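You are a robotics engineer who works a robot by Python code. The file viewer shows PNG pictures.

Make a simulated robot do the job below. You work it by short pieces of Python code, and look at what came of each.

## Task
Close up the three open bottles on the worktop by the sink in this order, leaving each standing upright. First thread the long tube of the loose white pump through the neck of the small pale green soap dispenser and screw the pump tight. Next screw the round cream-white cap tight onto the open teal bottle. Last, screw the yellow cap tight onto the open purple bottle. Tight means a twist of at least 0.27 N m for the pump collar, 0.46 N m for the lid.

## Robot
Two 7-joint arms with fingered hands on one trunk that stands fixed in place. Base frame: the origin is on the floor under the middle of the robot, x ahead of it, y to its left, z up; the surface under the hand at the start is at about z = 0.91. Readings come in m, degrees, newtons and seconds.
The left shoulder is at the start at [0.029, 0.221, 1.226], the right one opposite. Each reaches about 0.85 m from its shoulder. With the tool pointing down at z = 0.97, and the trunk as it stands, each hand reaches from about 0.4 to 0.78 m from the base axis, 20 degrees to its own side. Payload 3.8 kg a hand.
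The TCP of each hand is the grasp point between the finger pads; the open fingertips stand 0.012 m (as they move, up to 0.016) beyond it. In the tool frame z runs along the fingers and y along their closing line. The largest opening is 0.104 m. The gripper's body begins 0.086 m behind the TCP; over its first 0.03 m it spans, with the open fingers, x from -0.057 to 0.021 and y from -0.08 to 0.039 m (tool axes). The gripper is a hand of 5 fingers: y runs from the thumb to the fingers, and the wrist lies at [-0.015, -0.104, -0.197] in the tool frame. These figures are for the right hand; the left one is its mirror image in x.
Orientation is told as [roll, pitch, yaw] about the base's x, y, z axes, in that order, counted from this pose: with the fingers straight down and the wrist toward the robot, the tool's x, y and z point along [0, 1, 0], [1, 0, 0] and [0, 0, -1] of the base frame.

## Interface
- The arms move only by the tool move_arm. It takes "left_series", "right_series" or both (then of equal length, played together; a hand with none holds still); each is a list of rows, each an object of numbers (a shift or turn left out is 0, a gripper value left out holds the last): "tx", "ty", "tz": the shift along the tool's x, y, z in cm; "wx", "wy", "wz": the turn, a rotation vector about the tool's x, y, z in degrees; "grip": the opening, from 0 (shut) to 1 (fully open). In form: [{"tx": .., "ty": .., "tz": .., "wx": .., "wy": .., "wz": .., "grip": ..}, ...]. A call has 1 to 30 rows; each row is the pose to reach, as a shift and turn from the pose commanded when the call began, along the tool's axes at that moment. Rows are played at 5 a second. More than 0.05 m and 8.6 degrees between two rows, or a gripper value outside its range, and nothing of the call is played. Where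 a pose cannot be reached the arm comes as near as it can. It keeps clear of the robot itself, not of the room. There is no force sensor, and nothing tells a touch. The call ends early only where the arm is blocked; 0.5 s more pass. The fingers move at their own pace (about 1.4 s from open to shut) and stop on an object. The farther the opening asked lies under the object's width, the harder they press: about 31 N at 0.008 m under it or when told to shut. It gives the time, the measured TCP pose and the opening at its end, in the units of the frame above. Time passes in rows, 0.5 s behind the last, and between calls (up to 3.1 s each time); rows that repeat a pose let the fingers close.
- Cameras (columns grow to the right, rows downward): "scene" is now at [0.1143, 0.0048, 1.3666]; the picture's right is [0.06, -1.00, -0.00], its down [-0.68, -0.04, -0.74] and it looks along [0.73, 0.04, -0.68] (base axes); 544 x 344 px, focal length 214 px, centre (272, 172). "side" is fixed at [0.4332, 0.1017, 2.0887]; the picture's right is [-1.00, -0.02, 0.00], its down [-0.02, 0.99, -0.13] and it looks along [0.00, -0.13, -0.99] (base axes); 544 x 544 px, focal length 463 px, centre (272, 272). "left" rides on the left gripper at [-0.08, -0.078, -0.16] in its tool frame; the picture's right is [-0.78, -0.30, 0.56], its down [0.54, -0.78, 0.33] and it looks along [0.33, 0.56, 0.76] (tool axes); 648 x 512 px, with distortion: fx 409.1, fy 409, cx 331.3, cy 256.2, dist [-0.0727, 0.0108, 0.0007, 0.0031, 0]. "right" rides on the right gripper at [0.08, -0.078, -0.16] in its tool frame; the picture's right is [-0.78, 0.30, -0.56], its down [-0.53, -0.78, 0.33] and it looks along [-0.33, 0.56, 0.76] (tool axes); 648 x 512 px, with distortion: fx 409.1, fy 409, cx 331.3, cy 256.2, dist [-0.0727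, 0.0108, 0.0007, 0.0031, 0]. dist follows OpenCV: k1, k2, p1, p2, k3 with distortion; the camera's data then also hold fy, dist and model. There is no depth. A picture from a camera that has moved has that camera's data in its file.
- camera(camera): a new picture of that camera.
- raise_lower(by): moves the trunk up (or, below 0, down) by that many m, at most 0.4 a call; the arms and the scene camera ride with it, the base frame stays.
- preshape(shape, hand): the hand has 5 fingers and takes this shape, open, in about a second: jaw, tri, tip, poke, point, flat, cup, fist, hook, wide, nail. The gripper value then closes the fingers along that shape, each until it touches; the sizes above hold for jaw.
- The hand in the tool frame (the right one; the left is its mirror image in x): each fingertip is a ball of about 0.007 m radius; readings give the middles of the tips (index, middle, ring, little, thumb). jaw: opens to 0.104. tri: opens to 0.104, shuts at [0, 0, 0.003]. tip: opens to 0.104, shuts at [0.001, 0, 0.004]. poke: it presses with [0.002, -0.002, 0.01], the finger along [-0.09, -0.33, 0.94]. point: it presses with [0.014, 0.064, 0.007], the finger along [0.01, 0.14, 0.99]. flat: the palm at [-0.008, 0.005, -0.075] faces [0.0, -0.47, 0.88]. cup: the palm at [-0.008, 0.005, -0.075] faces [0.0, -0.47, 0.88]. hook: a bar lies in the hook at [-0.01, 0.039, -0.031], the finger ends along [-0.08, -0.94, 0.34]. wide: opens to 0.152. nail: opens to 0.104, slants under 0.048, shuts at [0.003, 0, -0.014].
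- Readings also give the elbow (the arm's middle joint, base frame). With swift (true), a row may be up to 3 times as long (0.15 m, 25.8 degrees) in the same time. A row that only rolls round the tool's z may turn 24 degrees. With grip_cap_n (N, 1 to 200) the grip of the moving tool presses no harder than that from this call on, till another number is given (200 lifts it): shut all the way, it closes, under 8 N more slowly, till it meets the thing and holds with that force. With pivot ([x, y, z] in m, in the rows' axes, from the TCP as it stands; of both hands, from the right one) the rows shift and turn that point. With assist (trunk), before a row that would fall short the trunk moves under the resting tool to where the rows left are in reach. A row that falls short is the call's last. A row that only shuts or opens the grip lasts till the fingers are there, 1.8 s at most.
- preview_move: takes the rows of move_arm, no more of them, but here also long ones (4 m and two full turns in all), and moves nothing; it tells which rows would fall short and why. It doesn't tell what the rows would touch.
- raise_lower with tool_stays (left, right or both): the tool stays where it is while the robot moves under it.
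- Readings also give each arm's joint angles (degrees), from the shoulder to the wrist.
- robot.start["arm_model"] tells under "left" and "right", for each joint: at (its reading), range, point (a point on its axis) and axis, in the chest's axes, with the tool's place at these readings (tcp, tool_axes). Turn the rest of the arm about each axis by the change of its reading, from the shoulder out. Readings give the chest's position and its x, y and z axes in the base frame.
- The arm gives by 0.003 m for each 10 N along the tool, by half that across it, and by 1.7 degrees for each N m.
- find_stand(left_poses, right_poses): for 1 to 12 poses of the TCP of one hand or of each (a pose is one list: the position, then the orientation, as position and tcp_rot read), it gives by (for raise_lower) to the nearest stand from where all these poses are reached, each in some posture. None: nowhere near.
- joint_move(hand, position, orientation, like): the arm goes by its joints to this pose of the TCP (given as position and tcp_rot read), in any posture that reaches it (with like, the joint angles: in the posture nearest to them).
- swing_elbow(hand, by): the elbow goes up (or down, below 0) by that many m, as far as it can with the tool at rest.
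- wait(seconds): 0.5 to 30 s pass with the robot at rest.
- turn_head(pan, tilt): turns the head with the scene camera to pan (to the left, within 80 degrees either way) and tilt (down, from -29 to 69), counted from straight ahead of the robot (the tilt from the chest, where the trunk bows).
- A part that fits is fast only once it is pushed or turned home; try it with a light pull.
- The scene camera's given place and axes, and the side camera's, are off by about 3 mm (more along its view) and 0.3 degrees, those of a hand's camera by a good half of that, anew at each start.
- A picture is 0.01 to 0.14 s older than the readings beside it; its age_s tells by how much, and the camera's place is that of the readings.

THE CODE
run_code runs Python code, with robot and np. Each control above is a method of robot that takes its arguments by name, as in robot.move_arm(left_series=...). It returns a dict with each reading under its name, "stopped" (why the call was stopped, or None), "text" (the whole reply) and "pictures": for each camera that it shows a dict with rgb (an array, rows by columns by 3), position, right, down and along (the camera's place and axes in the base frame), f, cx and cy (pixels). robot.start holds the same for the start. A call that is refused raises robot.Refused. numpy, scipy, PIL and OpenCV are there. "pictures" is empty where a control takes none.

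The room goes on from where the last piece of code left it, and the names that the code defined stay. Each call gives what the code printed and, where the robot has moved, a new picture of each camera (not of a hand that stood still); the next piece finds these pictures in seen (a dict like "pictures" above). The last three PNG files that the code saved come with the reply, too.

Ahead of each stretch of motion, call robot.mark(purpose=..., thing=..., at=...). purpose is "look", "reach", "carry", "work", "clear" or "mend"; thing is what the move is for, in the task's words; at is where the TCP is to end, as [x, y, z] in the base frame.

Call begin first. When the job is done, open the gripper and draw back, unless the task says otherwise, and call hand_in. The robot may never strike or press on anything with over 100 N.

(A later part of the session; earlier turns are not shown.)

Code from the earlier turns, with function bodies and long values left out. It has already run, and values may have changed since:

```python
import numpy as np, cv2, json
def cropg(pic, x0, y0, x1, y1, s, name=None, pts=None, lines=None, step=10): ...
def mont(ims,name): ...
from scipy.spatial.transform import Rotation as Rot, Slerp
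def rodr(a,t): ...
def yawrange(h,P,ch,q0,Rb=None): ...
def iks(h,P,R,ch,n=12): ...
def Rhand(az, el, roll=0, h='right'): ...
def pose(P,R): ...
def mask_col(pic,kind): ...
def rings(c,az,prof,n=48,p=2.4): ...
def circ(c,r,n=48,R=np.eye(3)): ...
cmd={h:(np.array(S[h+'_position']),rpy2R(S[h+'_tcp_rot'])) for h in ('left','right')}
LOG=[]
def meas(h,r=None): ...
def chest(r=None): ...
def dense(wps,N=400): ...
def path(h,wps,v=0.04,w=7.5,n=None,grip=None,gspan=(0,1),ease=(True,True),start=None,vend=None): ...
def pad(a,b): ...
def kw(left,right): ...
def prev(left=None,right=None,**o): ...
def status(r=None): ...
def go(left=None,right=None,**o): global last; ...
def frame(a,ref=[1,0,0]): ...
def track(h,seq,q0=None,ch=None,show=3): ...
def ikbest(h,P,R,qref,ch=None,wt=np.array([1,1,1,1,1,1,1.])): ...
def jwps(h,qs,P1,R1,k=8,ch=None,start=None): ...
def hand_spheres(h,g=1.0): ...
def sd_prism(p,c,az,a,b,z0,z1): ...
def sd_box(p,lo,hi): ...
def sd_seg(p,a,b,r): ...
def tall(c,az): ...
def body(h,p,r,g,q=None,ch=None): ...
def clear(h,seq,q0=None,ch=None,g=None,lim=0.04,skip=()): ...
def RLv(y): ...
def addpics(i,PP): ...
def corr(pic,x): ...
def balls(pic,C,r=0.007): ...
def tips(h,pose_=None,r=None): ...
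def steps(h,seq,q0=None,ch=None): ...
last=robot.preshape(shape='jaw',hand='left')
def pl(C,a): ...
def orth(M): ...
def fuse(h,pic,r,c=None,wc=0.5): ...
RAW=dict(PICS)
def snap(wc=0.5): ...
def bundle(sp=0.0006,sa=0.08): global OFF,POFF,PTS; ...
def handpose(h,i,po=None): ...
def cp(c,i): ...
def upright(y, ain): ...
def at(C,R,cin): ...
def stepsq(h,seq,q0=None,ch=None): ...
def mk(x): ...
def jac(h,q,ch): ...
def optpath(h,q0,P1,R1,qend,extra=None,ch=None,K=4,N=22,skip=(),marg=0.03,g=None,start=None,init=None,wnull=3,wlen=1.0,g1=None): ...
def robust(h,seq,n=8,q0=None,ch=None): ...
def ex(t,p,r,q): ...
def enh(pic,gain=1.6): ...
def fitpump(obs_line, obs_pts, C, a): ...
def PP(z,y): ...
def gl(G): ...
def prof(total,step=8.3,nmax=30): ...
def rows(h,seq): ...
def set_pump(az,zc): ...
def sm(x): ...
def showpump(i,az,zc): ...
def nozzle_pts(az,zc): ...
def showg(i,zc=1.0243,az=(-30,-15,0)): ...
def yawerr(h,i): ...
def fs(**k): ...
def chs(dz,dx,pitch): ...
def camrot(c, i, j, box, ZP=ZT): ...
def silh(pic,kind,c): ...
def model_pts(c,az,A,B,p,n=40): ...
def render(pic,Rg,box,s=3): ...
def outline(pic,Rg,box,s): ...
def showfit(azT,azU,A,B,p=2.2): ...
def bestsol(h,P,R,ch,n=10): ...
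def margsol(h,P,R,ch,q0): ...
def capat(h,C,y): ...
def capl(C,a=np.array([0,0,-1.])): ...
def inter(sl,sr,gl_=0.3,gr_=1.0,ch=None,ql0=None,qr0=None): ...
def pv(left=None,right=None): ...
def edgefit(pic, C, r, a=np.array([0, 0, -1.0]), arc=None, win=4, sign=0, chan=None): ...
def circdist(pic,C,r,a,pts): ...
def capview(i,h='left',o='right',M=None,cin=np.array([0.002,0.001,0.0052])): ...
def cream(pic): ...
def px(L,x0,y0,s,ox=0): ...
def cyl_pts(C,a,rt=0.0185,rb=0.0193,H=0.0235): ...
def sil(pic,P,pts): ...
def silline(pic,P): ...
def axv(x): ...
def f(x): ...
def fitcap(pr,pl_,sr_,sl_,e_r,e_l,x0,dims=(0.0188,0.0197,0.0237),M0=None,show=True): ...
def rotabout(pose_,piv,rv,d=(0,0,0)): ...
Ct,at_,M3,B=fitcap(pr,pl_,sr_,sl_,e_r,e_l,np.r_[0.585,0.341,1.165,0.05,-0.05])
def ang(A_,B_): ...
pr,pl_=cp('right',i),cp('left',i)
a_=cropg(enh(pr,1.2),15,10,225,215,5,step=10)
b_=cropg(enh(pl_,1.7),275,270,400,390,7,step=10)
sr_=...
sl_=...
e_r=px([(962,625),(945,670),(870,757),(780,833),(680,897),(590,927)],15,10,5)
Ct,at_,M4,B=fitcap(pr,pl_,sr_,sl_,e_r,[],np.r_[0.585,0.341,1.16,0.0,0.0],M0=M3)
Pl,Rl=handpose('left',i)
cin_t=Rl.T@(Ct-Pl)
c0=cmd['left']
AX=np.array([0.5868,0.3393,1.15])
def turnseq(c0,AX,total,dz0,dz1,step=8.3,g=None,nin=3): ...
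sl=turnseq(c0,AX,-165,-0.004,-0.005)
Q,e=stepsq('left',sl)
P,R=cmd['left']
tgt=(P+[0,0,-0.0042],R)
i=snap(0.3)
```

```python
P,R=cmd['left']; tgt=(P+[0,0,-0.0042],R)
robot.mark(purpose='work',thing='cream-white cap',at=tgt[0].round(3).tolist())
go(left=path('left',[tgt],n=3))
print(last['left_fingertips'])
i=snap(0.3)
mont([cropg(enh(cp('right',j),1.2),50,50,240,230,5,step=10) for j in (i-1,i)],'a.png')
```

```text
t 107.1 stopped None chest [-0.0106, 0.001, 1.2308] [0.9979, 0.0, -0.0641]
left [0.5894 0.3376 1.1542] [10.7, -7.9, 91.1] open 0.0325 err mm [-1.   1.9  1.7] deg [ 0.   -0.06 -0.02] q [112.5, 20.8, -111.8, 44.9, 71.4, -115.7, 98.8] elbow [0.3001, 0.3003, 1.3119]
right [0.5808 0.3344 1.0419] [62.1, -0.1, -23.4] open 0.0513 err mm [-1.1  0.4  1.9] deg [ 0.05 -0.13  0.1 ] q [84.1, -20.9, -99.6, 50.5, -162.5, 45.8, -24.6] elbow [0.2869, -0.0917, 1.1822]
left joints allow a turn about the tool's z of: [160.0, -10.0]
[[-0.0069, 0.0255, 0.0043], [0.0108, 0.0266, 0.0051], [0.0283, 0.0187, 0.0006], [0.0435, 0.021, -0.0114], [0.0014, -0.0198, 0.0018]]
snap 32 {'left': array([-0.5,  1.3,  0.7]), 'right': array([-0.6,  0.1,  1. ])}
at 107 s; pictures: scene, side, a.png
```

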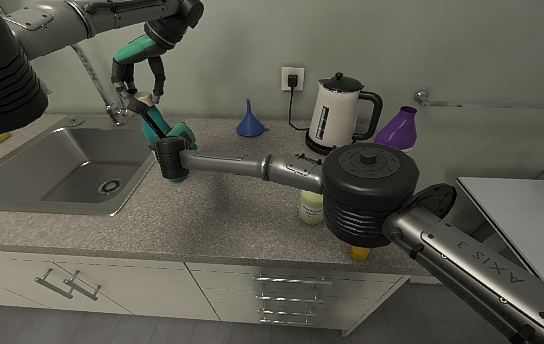

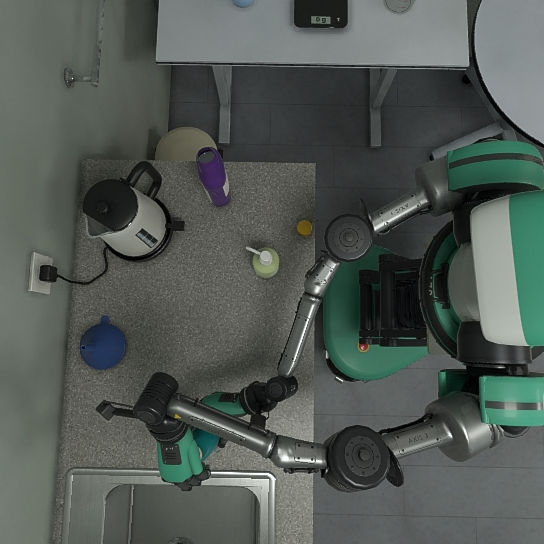

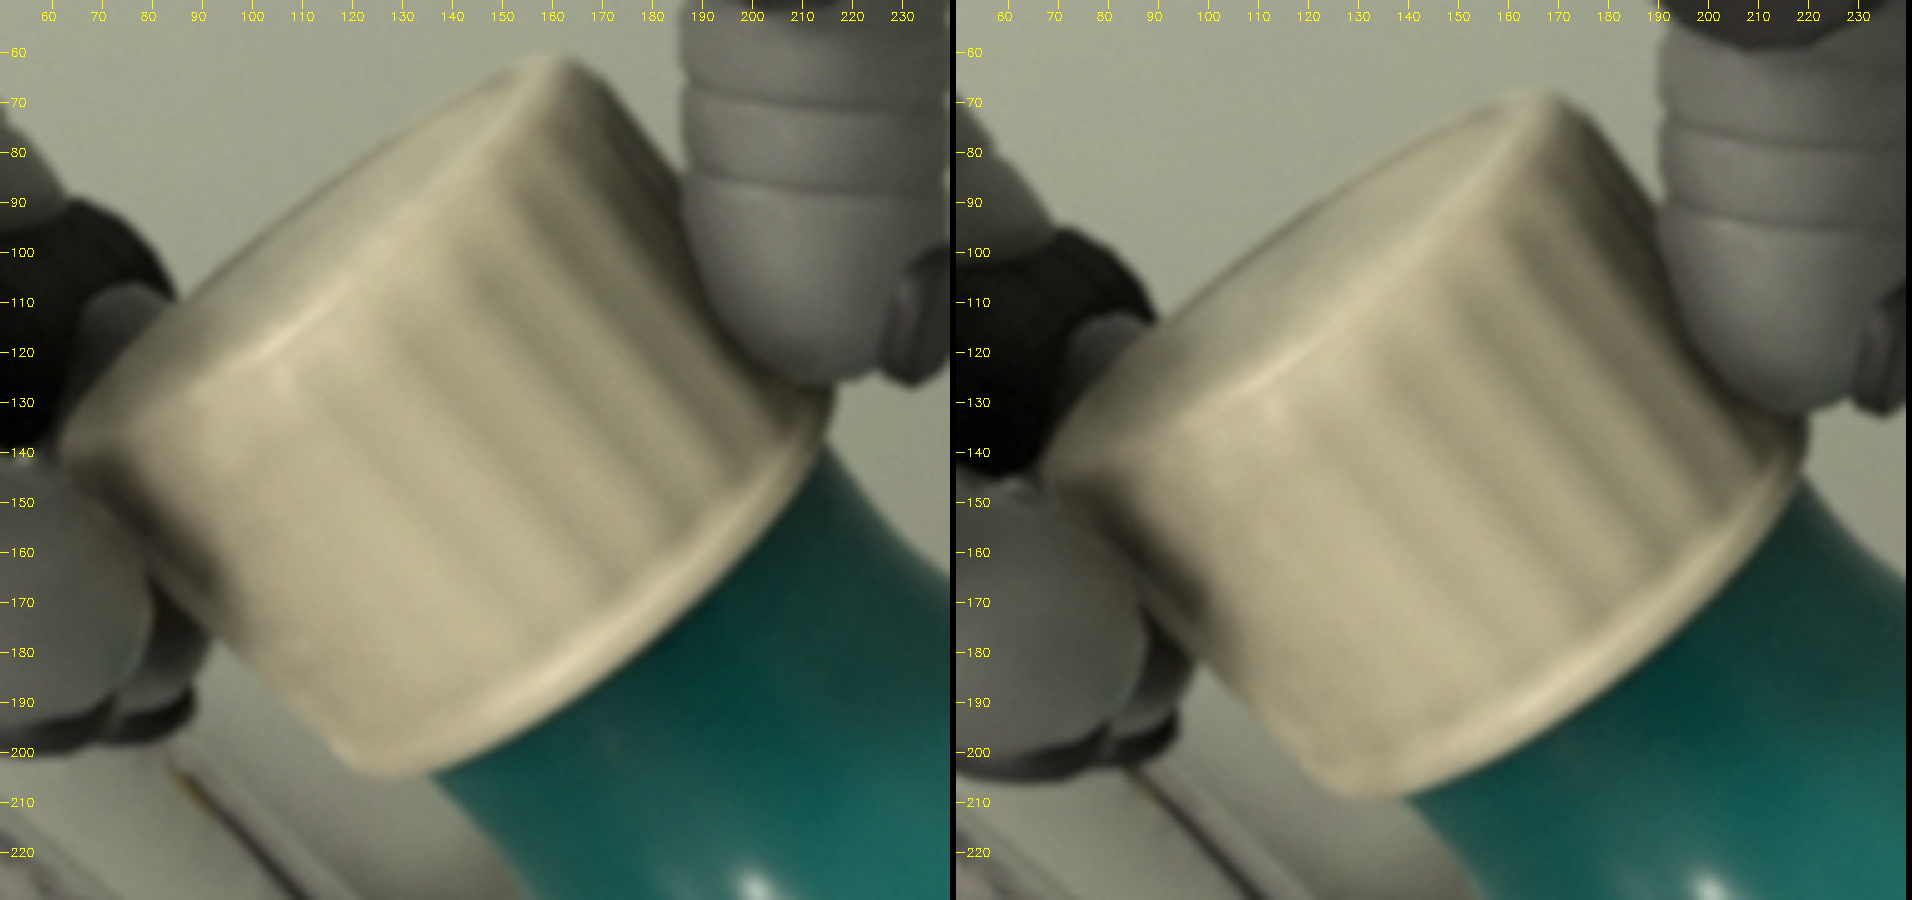

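```python
c0=cmd['left']
sl=turnseq(c0,AX,-165,-0.001,-0.0025)
robust('left',sl); print(pv(sl,None))
robot.mark(purpose='work',thing='cream-white cap',at=sl[-1][0].round(3).tolist())
go(left=sl)
print(last['left_fingertips'])
i=snap(0.3); print(yawerr('left',i))
mont([cropg(enh(cp('right',j),1.2),50,50,240,230,5,step=10) for j in (i-1,i)],'a.png')
```

```text
perturbed (max step, j5 end) [(14, 133), (14, 133), (14, 133), (14, 132), (14, 133), (14, 132), (14, 133), (14, 133)]
['every row is in reach']
t 111.9 stopped None chest [-0.011, -0.0, 1.2286] [0.9978, 0.0, -0.0668]
left [0.5827 0.3431 1.1522] [10.8, -8.4, -73.7] open 0.0314 err mm [0.3 1.2 2.2] deg [-0.47 -0.18  0.2 ] q [109.9, 58.8, -96.6, 62.9, 133.6, -75.0, -74.4] elbow [0.1971, 0.4581, 1.2716]
right [0.5808 0.334  1.042 ] [62.0, -0.1, -23.4] open 0.0512 err mm [-1.1  0.   2. ] deg [-0.04 -0.09  0.1 ] q [84.7, -20.7, -99.3, 51.1, -162.2, 46.3, -24.8] elbow [0.2866, -0.0938, 1.1776]
left joints allow a turn about the tool's z of: [40.0, -220.0]
[[-0.0061, 0.0262, 0.0035], [0.0108, 0.0266, 0.0051], [0.0283, 0.0187, 0.0006], [0.0435, 0.021, -0.0114], [0.0012, -0.0206, 0.0024]]
snap 33 {'left': array([0.1, 0.2, 0.9]), 'right': array([-0.7, -0.2,  1.1])}
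[-0.4173 -0.2245  0.2664]
at 112 s; pictures: scene, left, side, a.png
```

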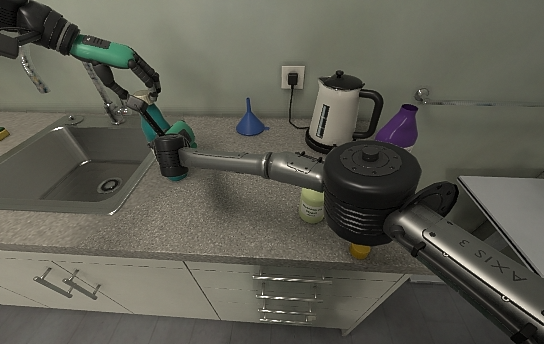

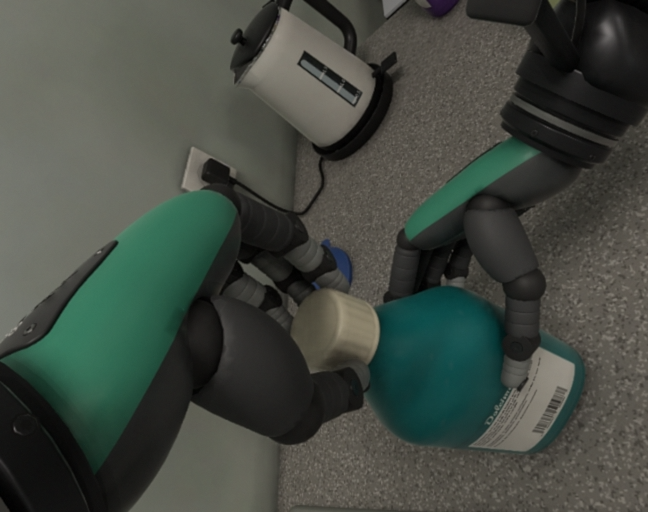

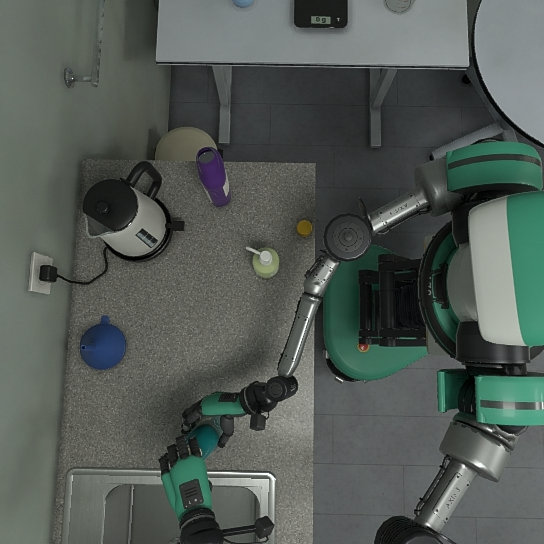

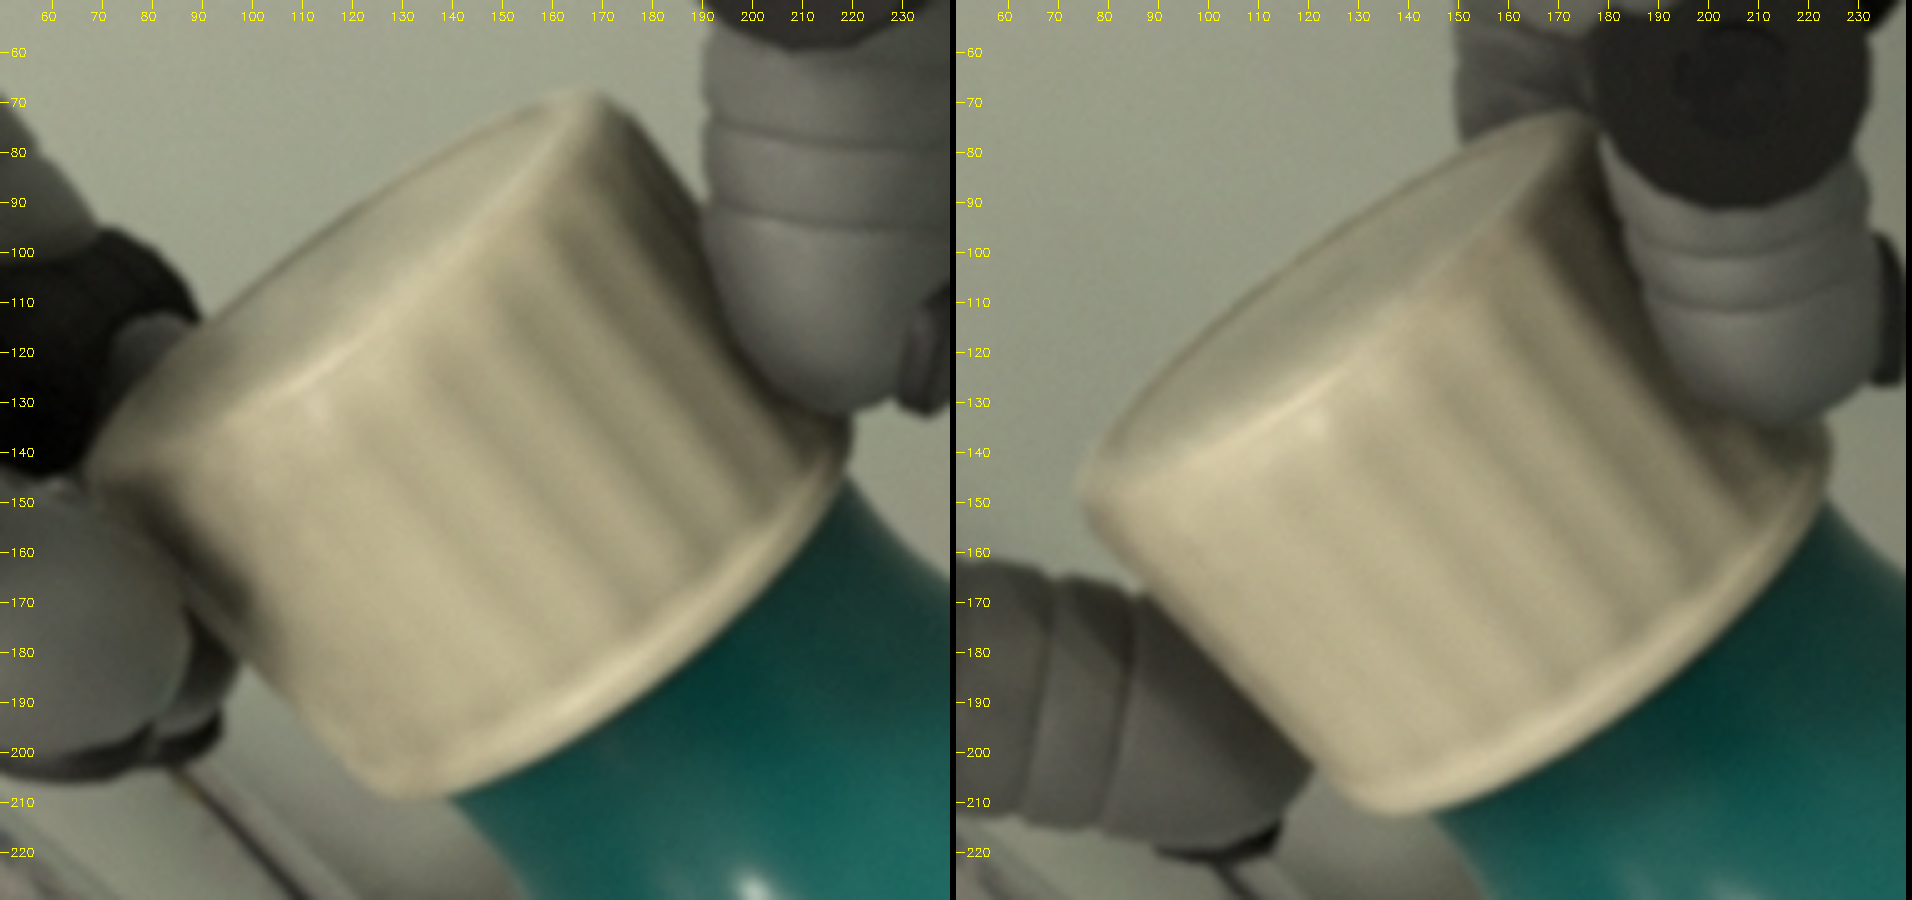

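```python
ZC=1.1505
def windback(h,C,y0,y1,gopen=0.6,tilt0=None,step=8.0):
    c0=cmd[h]; fr=prof(y1-y0,step); out=[(c0[0],c0[1],gopen-0.1)]
    b0=capat(h,C,y0); dR=Rot.from_matrix(b0[1].T@c0[1]).as_rotvec(); dP=b0[1].T@(c0[0]-b0[0])
    for k,f in enumerate(fr):
        p,r=capat(h,C,y0+(y1-y0)*f); w=1-sm(min(1,f*1.25))
        out.append((p+r@dP*w,r@Rot.from_rotvec(dR*w).as_matrix(),gopen))
    return out
sl=windback('left',[AX[0],AX[1],ZC],-73.9,95)
print(len(sl),max(ang(sl[k][1],sl[k+1][1]) for k in range(len(sl)-1)))
Q,e=stepsq('left',sl); print(Q.round(0)[::3],Q[-1].round(0),e)
inter(sl,[(*cmd['right'],None)],0.6,0.4); robust('left',sl); print(pv(sl,None))
```

```text
25 7.697137112936975
[[ 110.   59.  -97.   63.  134.  -75.  -74.]
 [ 112.   62.  -98.   69.  130.  -69.  -65.]
 [ 119.   67. -105.   84.  112.  -56.  -32.]
 [ 125.   66. -111.   92.   92.  -56.    5.]
 [ 128.   61. -114.   93.   80.  -64.   36.]
 [ 128.   55. -116.   91.   75.  -74.   61.]
 [ 127.   48. -117.   85.   75.  -86.   82.]
 [ 125.   39. -118.   75.   78.  -97.  100.]
 [ 121.   31. -118.   61.   83. -107.  113.]] [ 121.   30. -118.   60.   83. -108.  114.] 0.00010980094354295653
hand to hand (0.048, 8, 'cam', 'cam') steps 12.0 1.0 err 0.0001 0.0001 [ 121.   30. -118.   60.   83. -108.  114.] [  84.  -21.  -99.   50. -162.   46.  -25.]
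perturbed (max step, j5 end) [(12, 83), (12, 83), (12, 83), (12, 84), (12, 82), (12, 82), (12, 83), (12, 84)]
['every row is in reach']
at 112 s; pictures: scene, side
```

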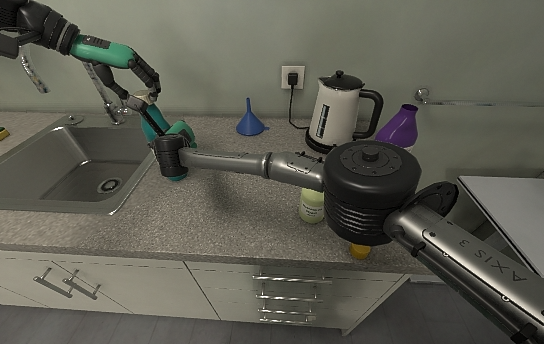

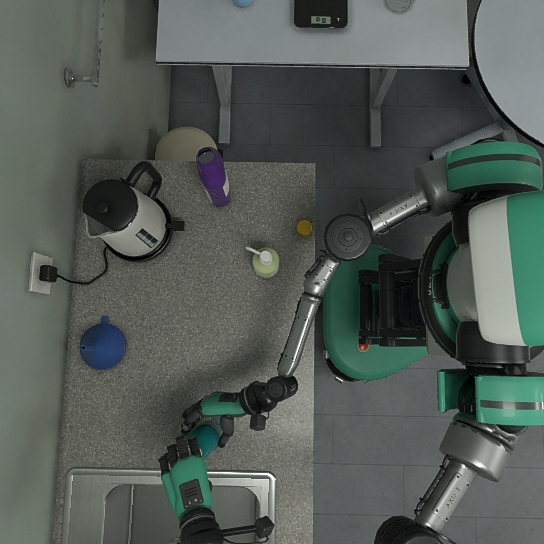

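```python
robot.mark(purpose='work',thing='cream-white cap',at=sl[-1][0].round(3).tolist())
go(left=sl)
i0=snap(0.3); print(yawerr('left',i0))
P,R=cmd['left']
s2=[(P,R,0.18)]+turnseq((P,R),AX,-100,-0.0005,-0.0016)
robot.mark(purpose='work',thing='cream-white cap',at=s2[-1][0].round(3).tolist())
go(left=s2)
print(last['left_fingertips'])
i=snap(0.3); print(yawerr('left',i))
mont([cropg(enh(cp('right',j),1.2),50,50,240,230,5,step=10) for j in (i0,i)],'a.png')
```

```text
t 118.0 stopped None chest [-0.0098, 0.0001, 1.232] [0.9979, 0.0, -0.0646]
left [0.5894 0.3384 1.1547] [0.1, 0.3, 95.0] open 0.0625 err mm [ 1.  -0.2  0.2] deg [-0.31  0.07 -0.  ] q [120.5, 29.8, -118.0, 59.5, 83.4, -107.4, 113.7] elbow [0.2744, 0.3448, 1.3392]
right [0.581  0.3343 1.0416] [62.0, 0.1, -23.4] open 0.0498 err mm [-0.9  0.3  1.6] deg [0.04 0.09 0.1 ] q [84.2, -20.9, -99.5, 50.5, -162.3, 45.8, -24.7] elbow [0.2871, -0.0883, 1.1818]
left joints allow a turn about the tool's z of: [180.0, -20.0]
snap 34 {'left': array([ 0.6,  0. , -0.1]), 'right': array([-0.8,  0.3,  1. ])}
[-0.2277  0.087   0.0793]
t 122.5 stopped None chest [-0.0096, 0.0009, 1.2286] [0.9978, 0.0, -0.0668]
left [0.5867 0.3386 1.1539] [-0.3, -0.1, -4.3] open 0.0252 err mm [0.8 0.7 1. ] deg [-0.31 -0.08  0.7 ] q [125.2, 61.6, -111.3, 86.9, 91.5, -62.4, 21.4] elbow [0.1723, 0.4681, 1.3019]
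right [0.5815 0.3322 1.0409] [62.0, -0.1, -23.8] open 0.0504 err mm [-0.4 -1.8  0.9] deg [-0.04 -0.09 -0.3 ] q [84.6, -20.8, -99.4, 51.1, -162.4, 46.6, -24.6] elbow [0.2881, -0.0908, 1.179]
left joints allow a turn about the tool's z of: [80.0, -130.0]
[[-0.0061, 0.0229, 0.0035], [0.012, 0.0221, 0.0039], [0.0278, 0.0149, -0.0004], [0.0433, 0.0164, -0.0121], [-0.004, -0.0229, 0.0028]]
snap 35 {'left': array([0.6, 0.4, 0.1]), 'right': array([-0.3, -0.8,  0.8])}
[-0.3117 -0.08    0.6714]
at 123 s; pictures: scene, left, side, a.png
```

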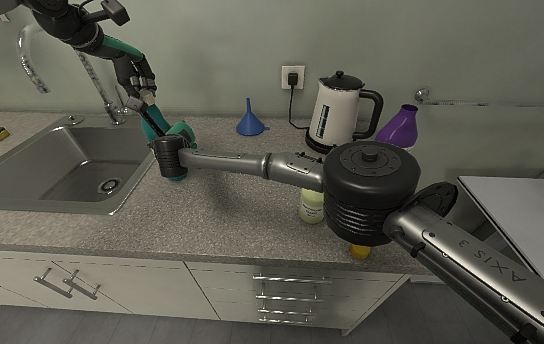

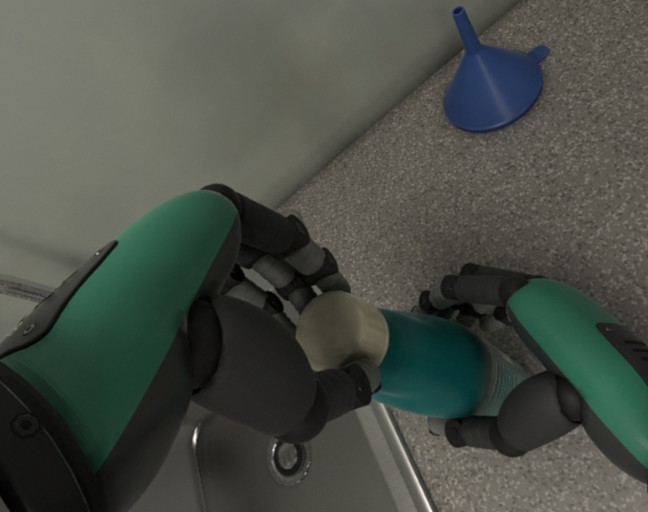

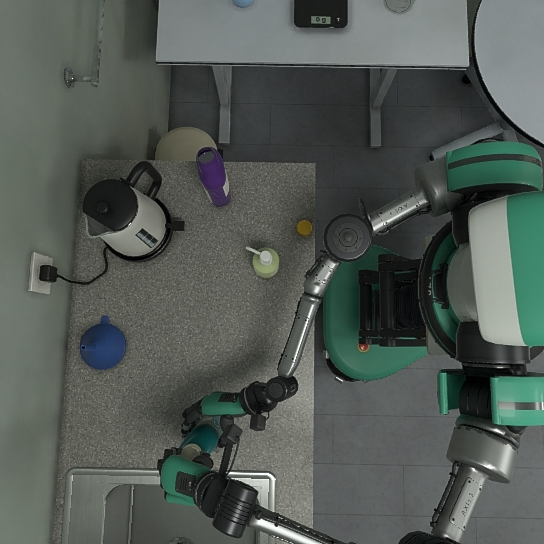

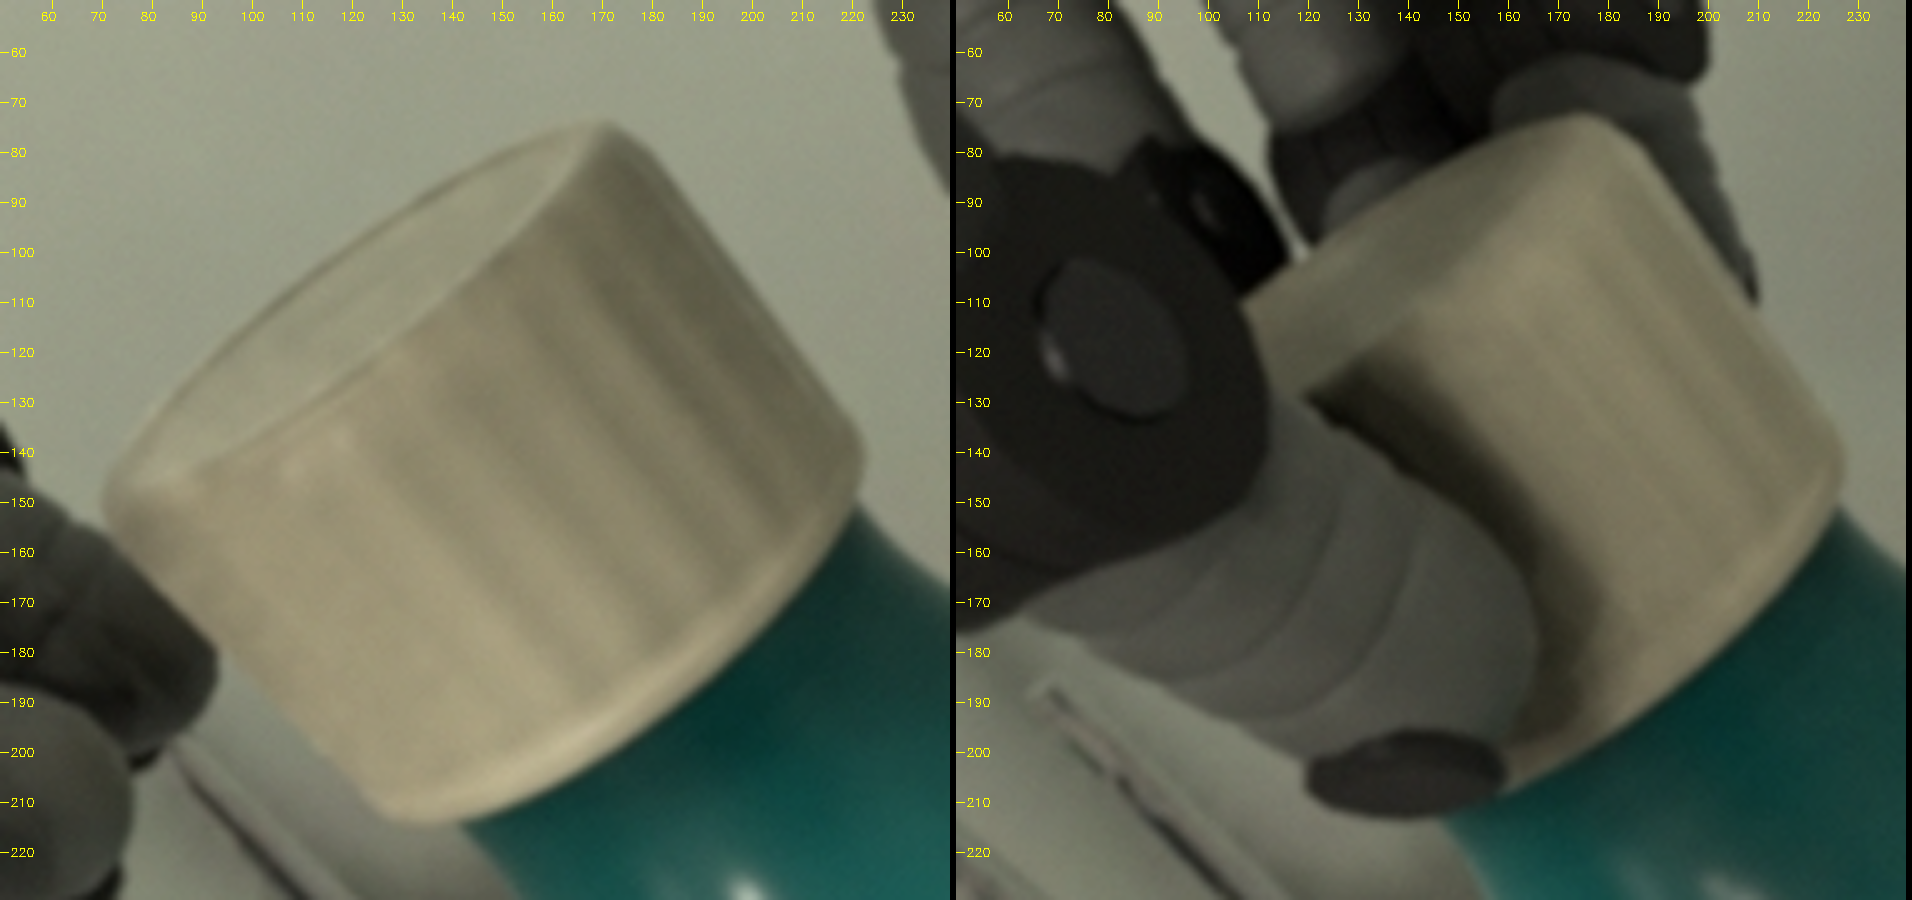

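```python
mont([cropg(enh(RAW[('right',j)],1.4),60,60,500,500,2,step=50) for j in (34,35)],'a.png')
for k in (-4,-3,-2,-1): print(LOG[k]['right_fingertips'],LOG[k]['right_opening'])
mont([cropg(enh(RAW[('scene',j)],1.5),120,80,220,190,6,step=20) for j in (33,34,35)],'b.png')
camrot('right',34,35,[(430,0,648,170),(0,330,150,512),(150,400,270,512)])
```

```text
[[0.0056, 0.0393, 0.004], [-0.0108, 0.037, 0.0032], [-0.0275, 0.0329, -0.0002], [-0.0438, 0.0329, -0.0121], [-0.0005, -0.0333, 0.0027]] 0.0513
[[0.0056, 0.0393, 0.004], [-0.0108, 0.037, 0.0032], [-0.0275, 0.0329, -0.0002], [-0.0438, 0.0329, -0.0121], [-0.0005, -0.0333, 0.0027]] 0.0512
[[0.0071, 0.038, 0.0037], [-0.0113, 0.0378, 0.0043], [-0.0275, 0.0329, -0.0002], [-0.0438, 0.0329, -0.0121], [-0.0005, -0.0333, 0.0027]] 0.0498
[[0.0058, 0.0385, 0.0045], [-0.0106, 0.0369, 0.0044], [-0.0283, 0.0316, -0.0006], [-0.0438, 0.0329, -0.0121], [0.001, -0.0331, 0.0031]] 0.0504
right 92 rms 13.72 turn (base xyz, deg) [-0.1  -0.17 -0.42] shift mm [-0.3  0.4 -0.2]
at 123 s; pictures: a.png, b.png
```

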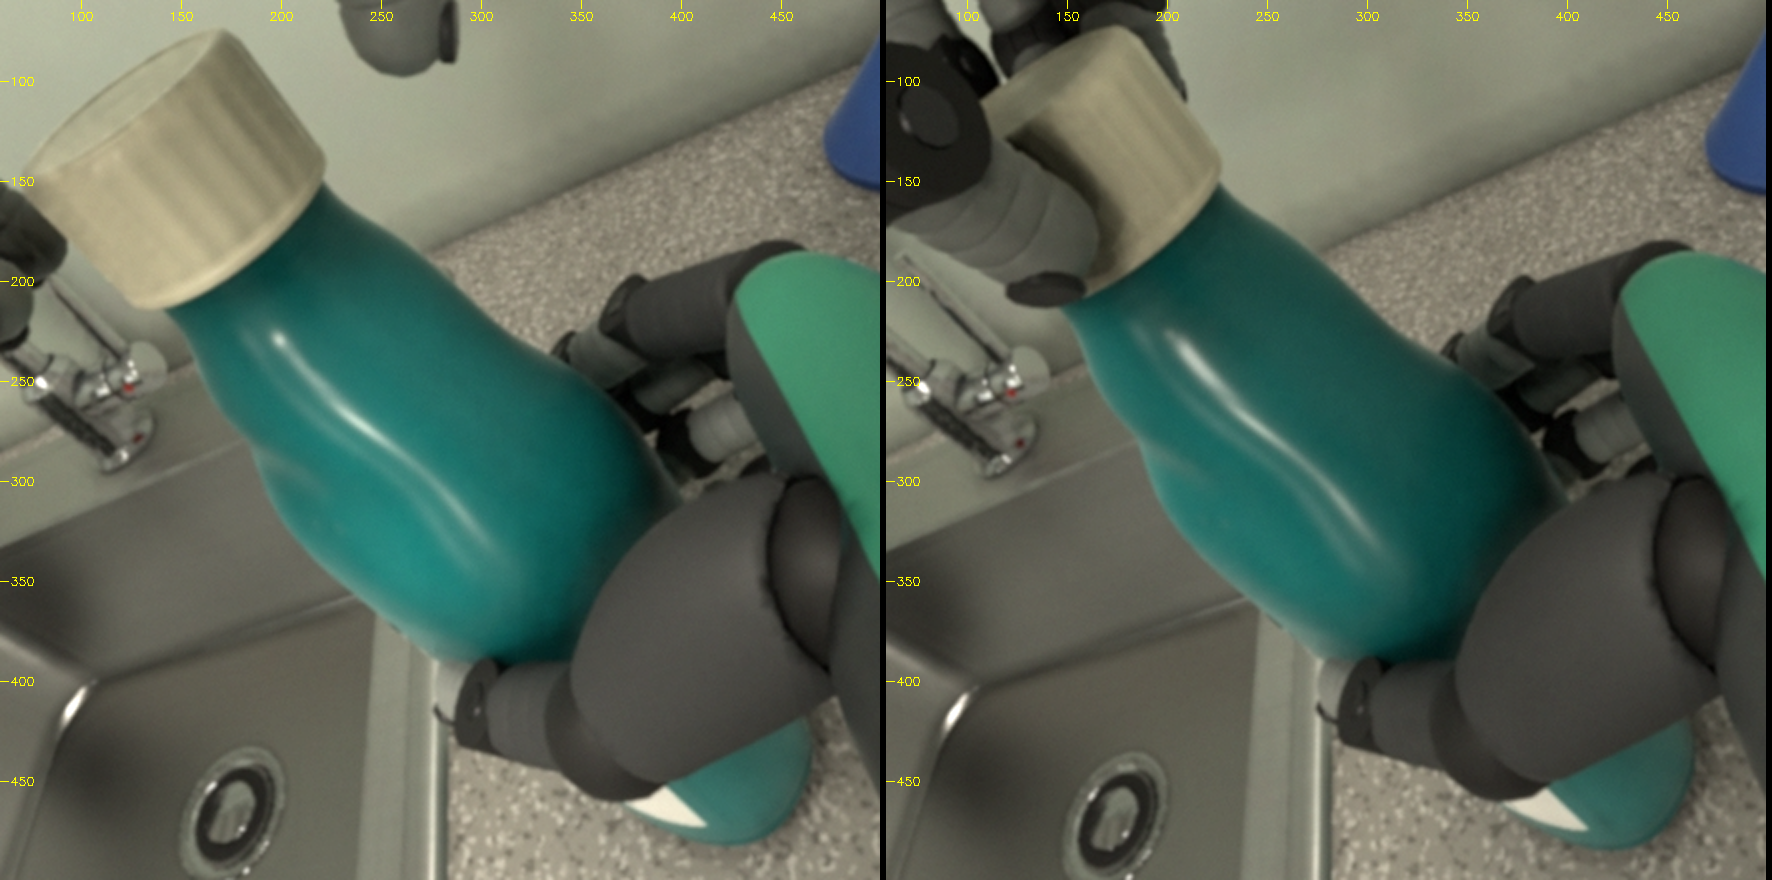

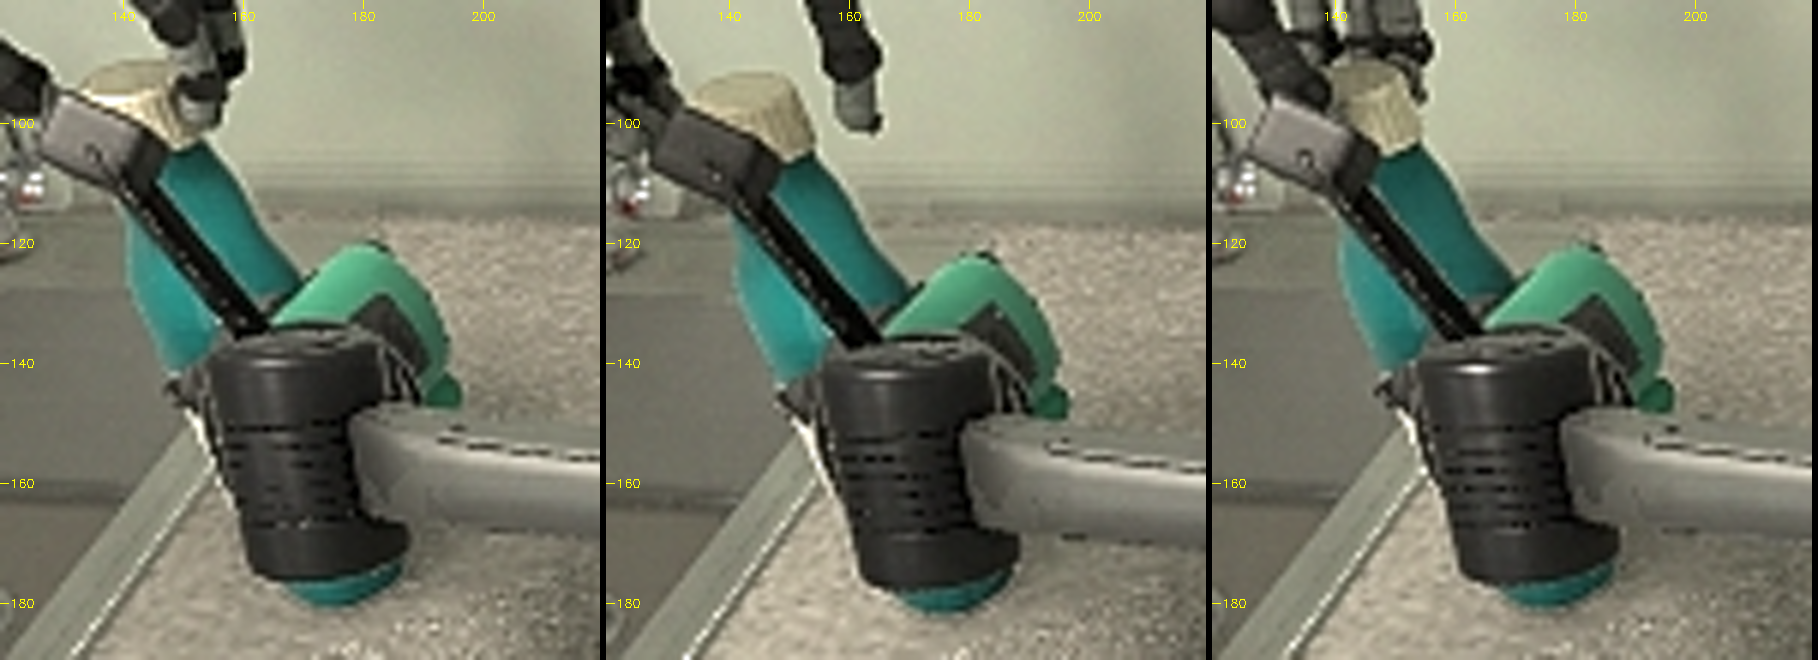

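```python
P,R=cmd['left']; Pr,Rr_=cmd['right']
s2=[(P,R,0.0)]+turnseq((P,R),AX,-25,0,-0.0002,step=6)
robot.mark(purpose='work',thing='cream-white cap',at=s2[-1][0].round(3).tolist())
go(left=s2,right=[(Pr,Rr_,0.3)])
print(last['left_fingertips'],last['right_fingertips'])
i=snap(0.3); print(yawerr('left',i),yawerr('right',i))
camrot('right',34,i,[(430,0,648,170),(0,330,150,512),(150,400,270,512)])
mont([cropg(enh(RAW[('right',j)],1.4),60,60,500,500,2,step=50) for j in (35,i)],'a.png')
```

```text
t 124.6 stopped None chest [-0.0104, 0.0001, 1.2318] [0.9979, 0.0, -0.0641]
left [0.5855 0.3381 1.1536] [0.1, -0.2, -28.8] open 0.024 err mm [ 0.1 -0.3  0.9] deg [-0.01 -0.22  1.2 ] q [118.6, 61.2, -104.9, 77.9, 108.7, -63.2, -14.2] elbow [0.1827, 0.4627, 1.2916]
right [0.5801 0.334  1.0402] [62.1, -0.1, -24.4] open 0.0504 err mm [-1.8  0.   0.2] deg [ 0.05 -0.13 -0.9 ] q [84.0, -21.5, -99.6, 50.1, -162.8, 47.0, -24.1] elbow [0.2851, -0.0861, 1.1773]
left joints allow a turn about the tool's z of: [50.0, -150.0]
right joints allow a turn about the tool's z of: [10.0, -10.0]
[[-0.0061, 0.0231, 0.0052], [0.012, 0.0221, 0.0039], [0.0278, 0.0149, -0.0004], [0.0433, 0.0164, -0.0121], [-0.004, -0.0221, 0.0026]] [[0.0054, 0.0377, 0.0039], [-0.0106, 0.0369, 0.0044], [-0.0283, 0.0316, -0.0006], [-0.0438, 0.0329, -0.0121], [0.001, -0.0331, 0.0031]]
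snap 36 {'left': array([-0.1,  0.5,  0.2]), 'right': array([-1.1,  0.2,  0.3])}
[-0.0451 -0.1465  1.3073] [ 0.     -0.1742 -0.9358]
right 92 rms 33.22 turn (base xyz, deg) [-0.1   0.11 -0.87] shift mm [ 0.7 -0.3  1.5]
at 125 s; pictures: scene, left, side, a.png
```

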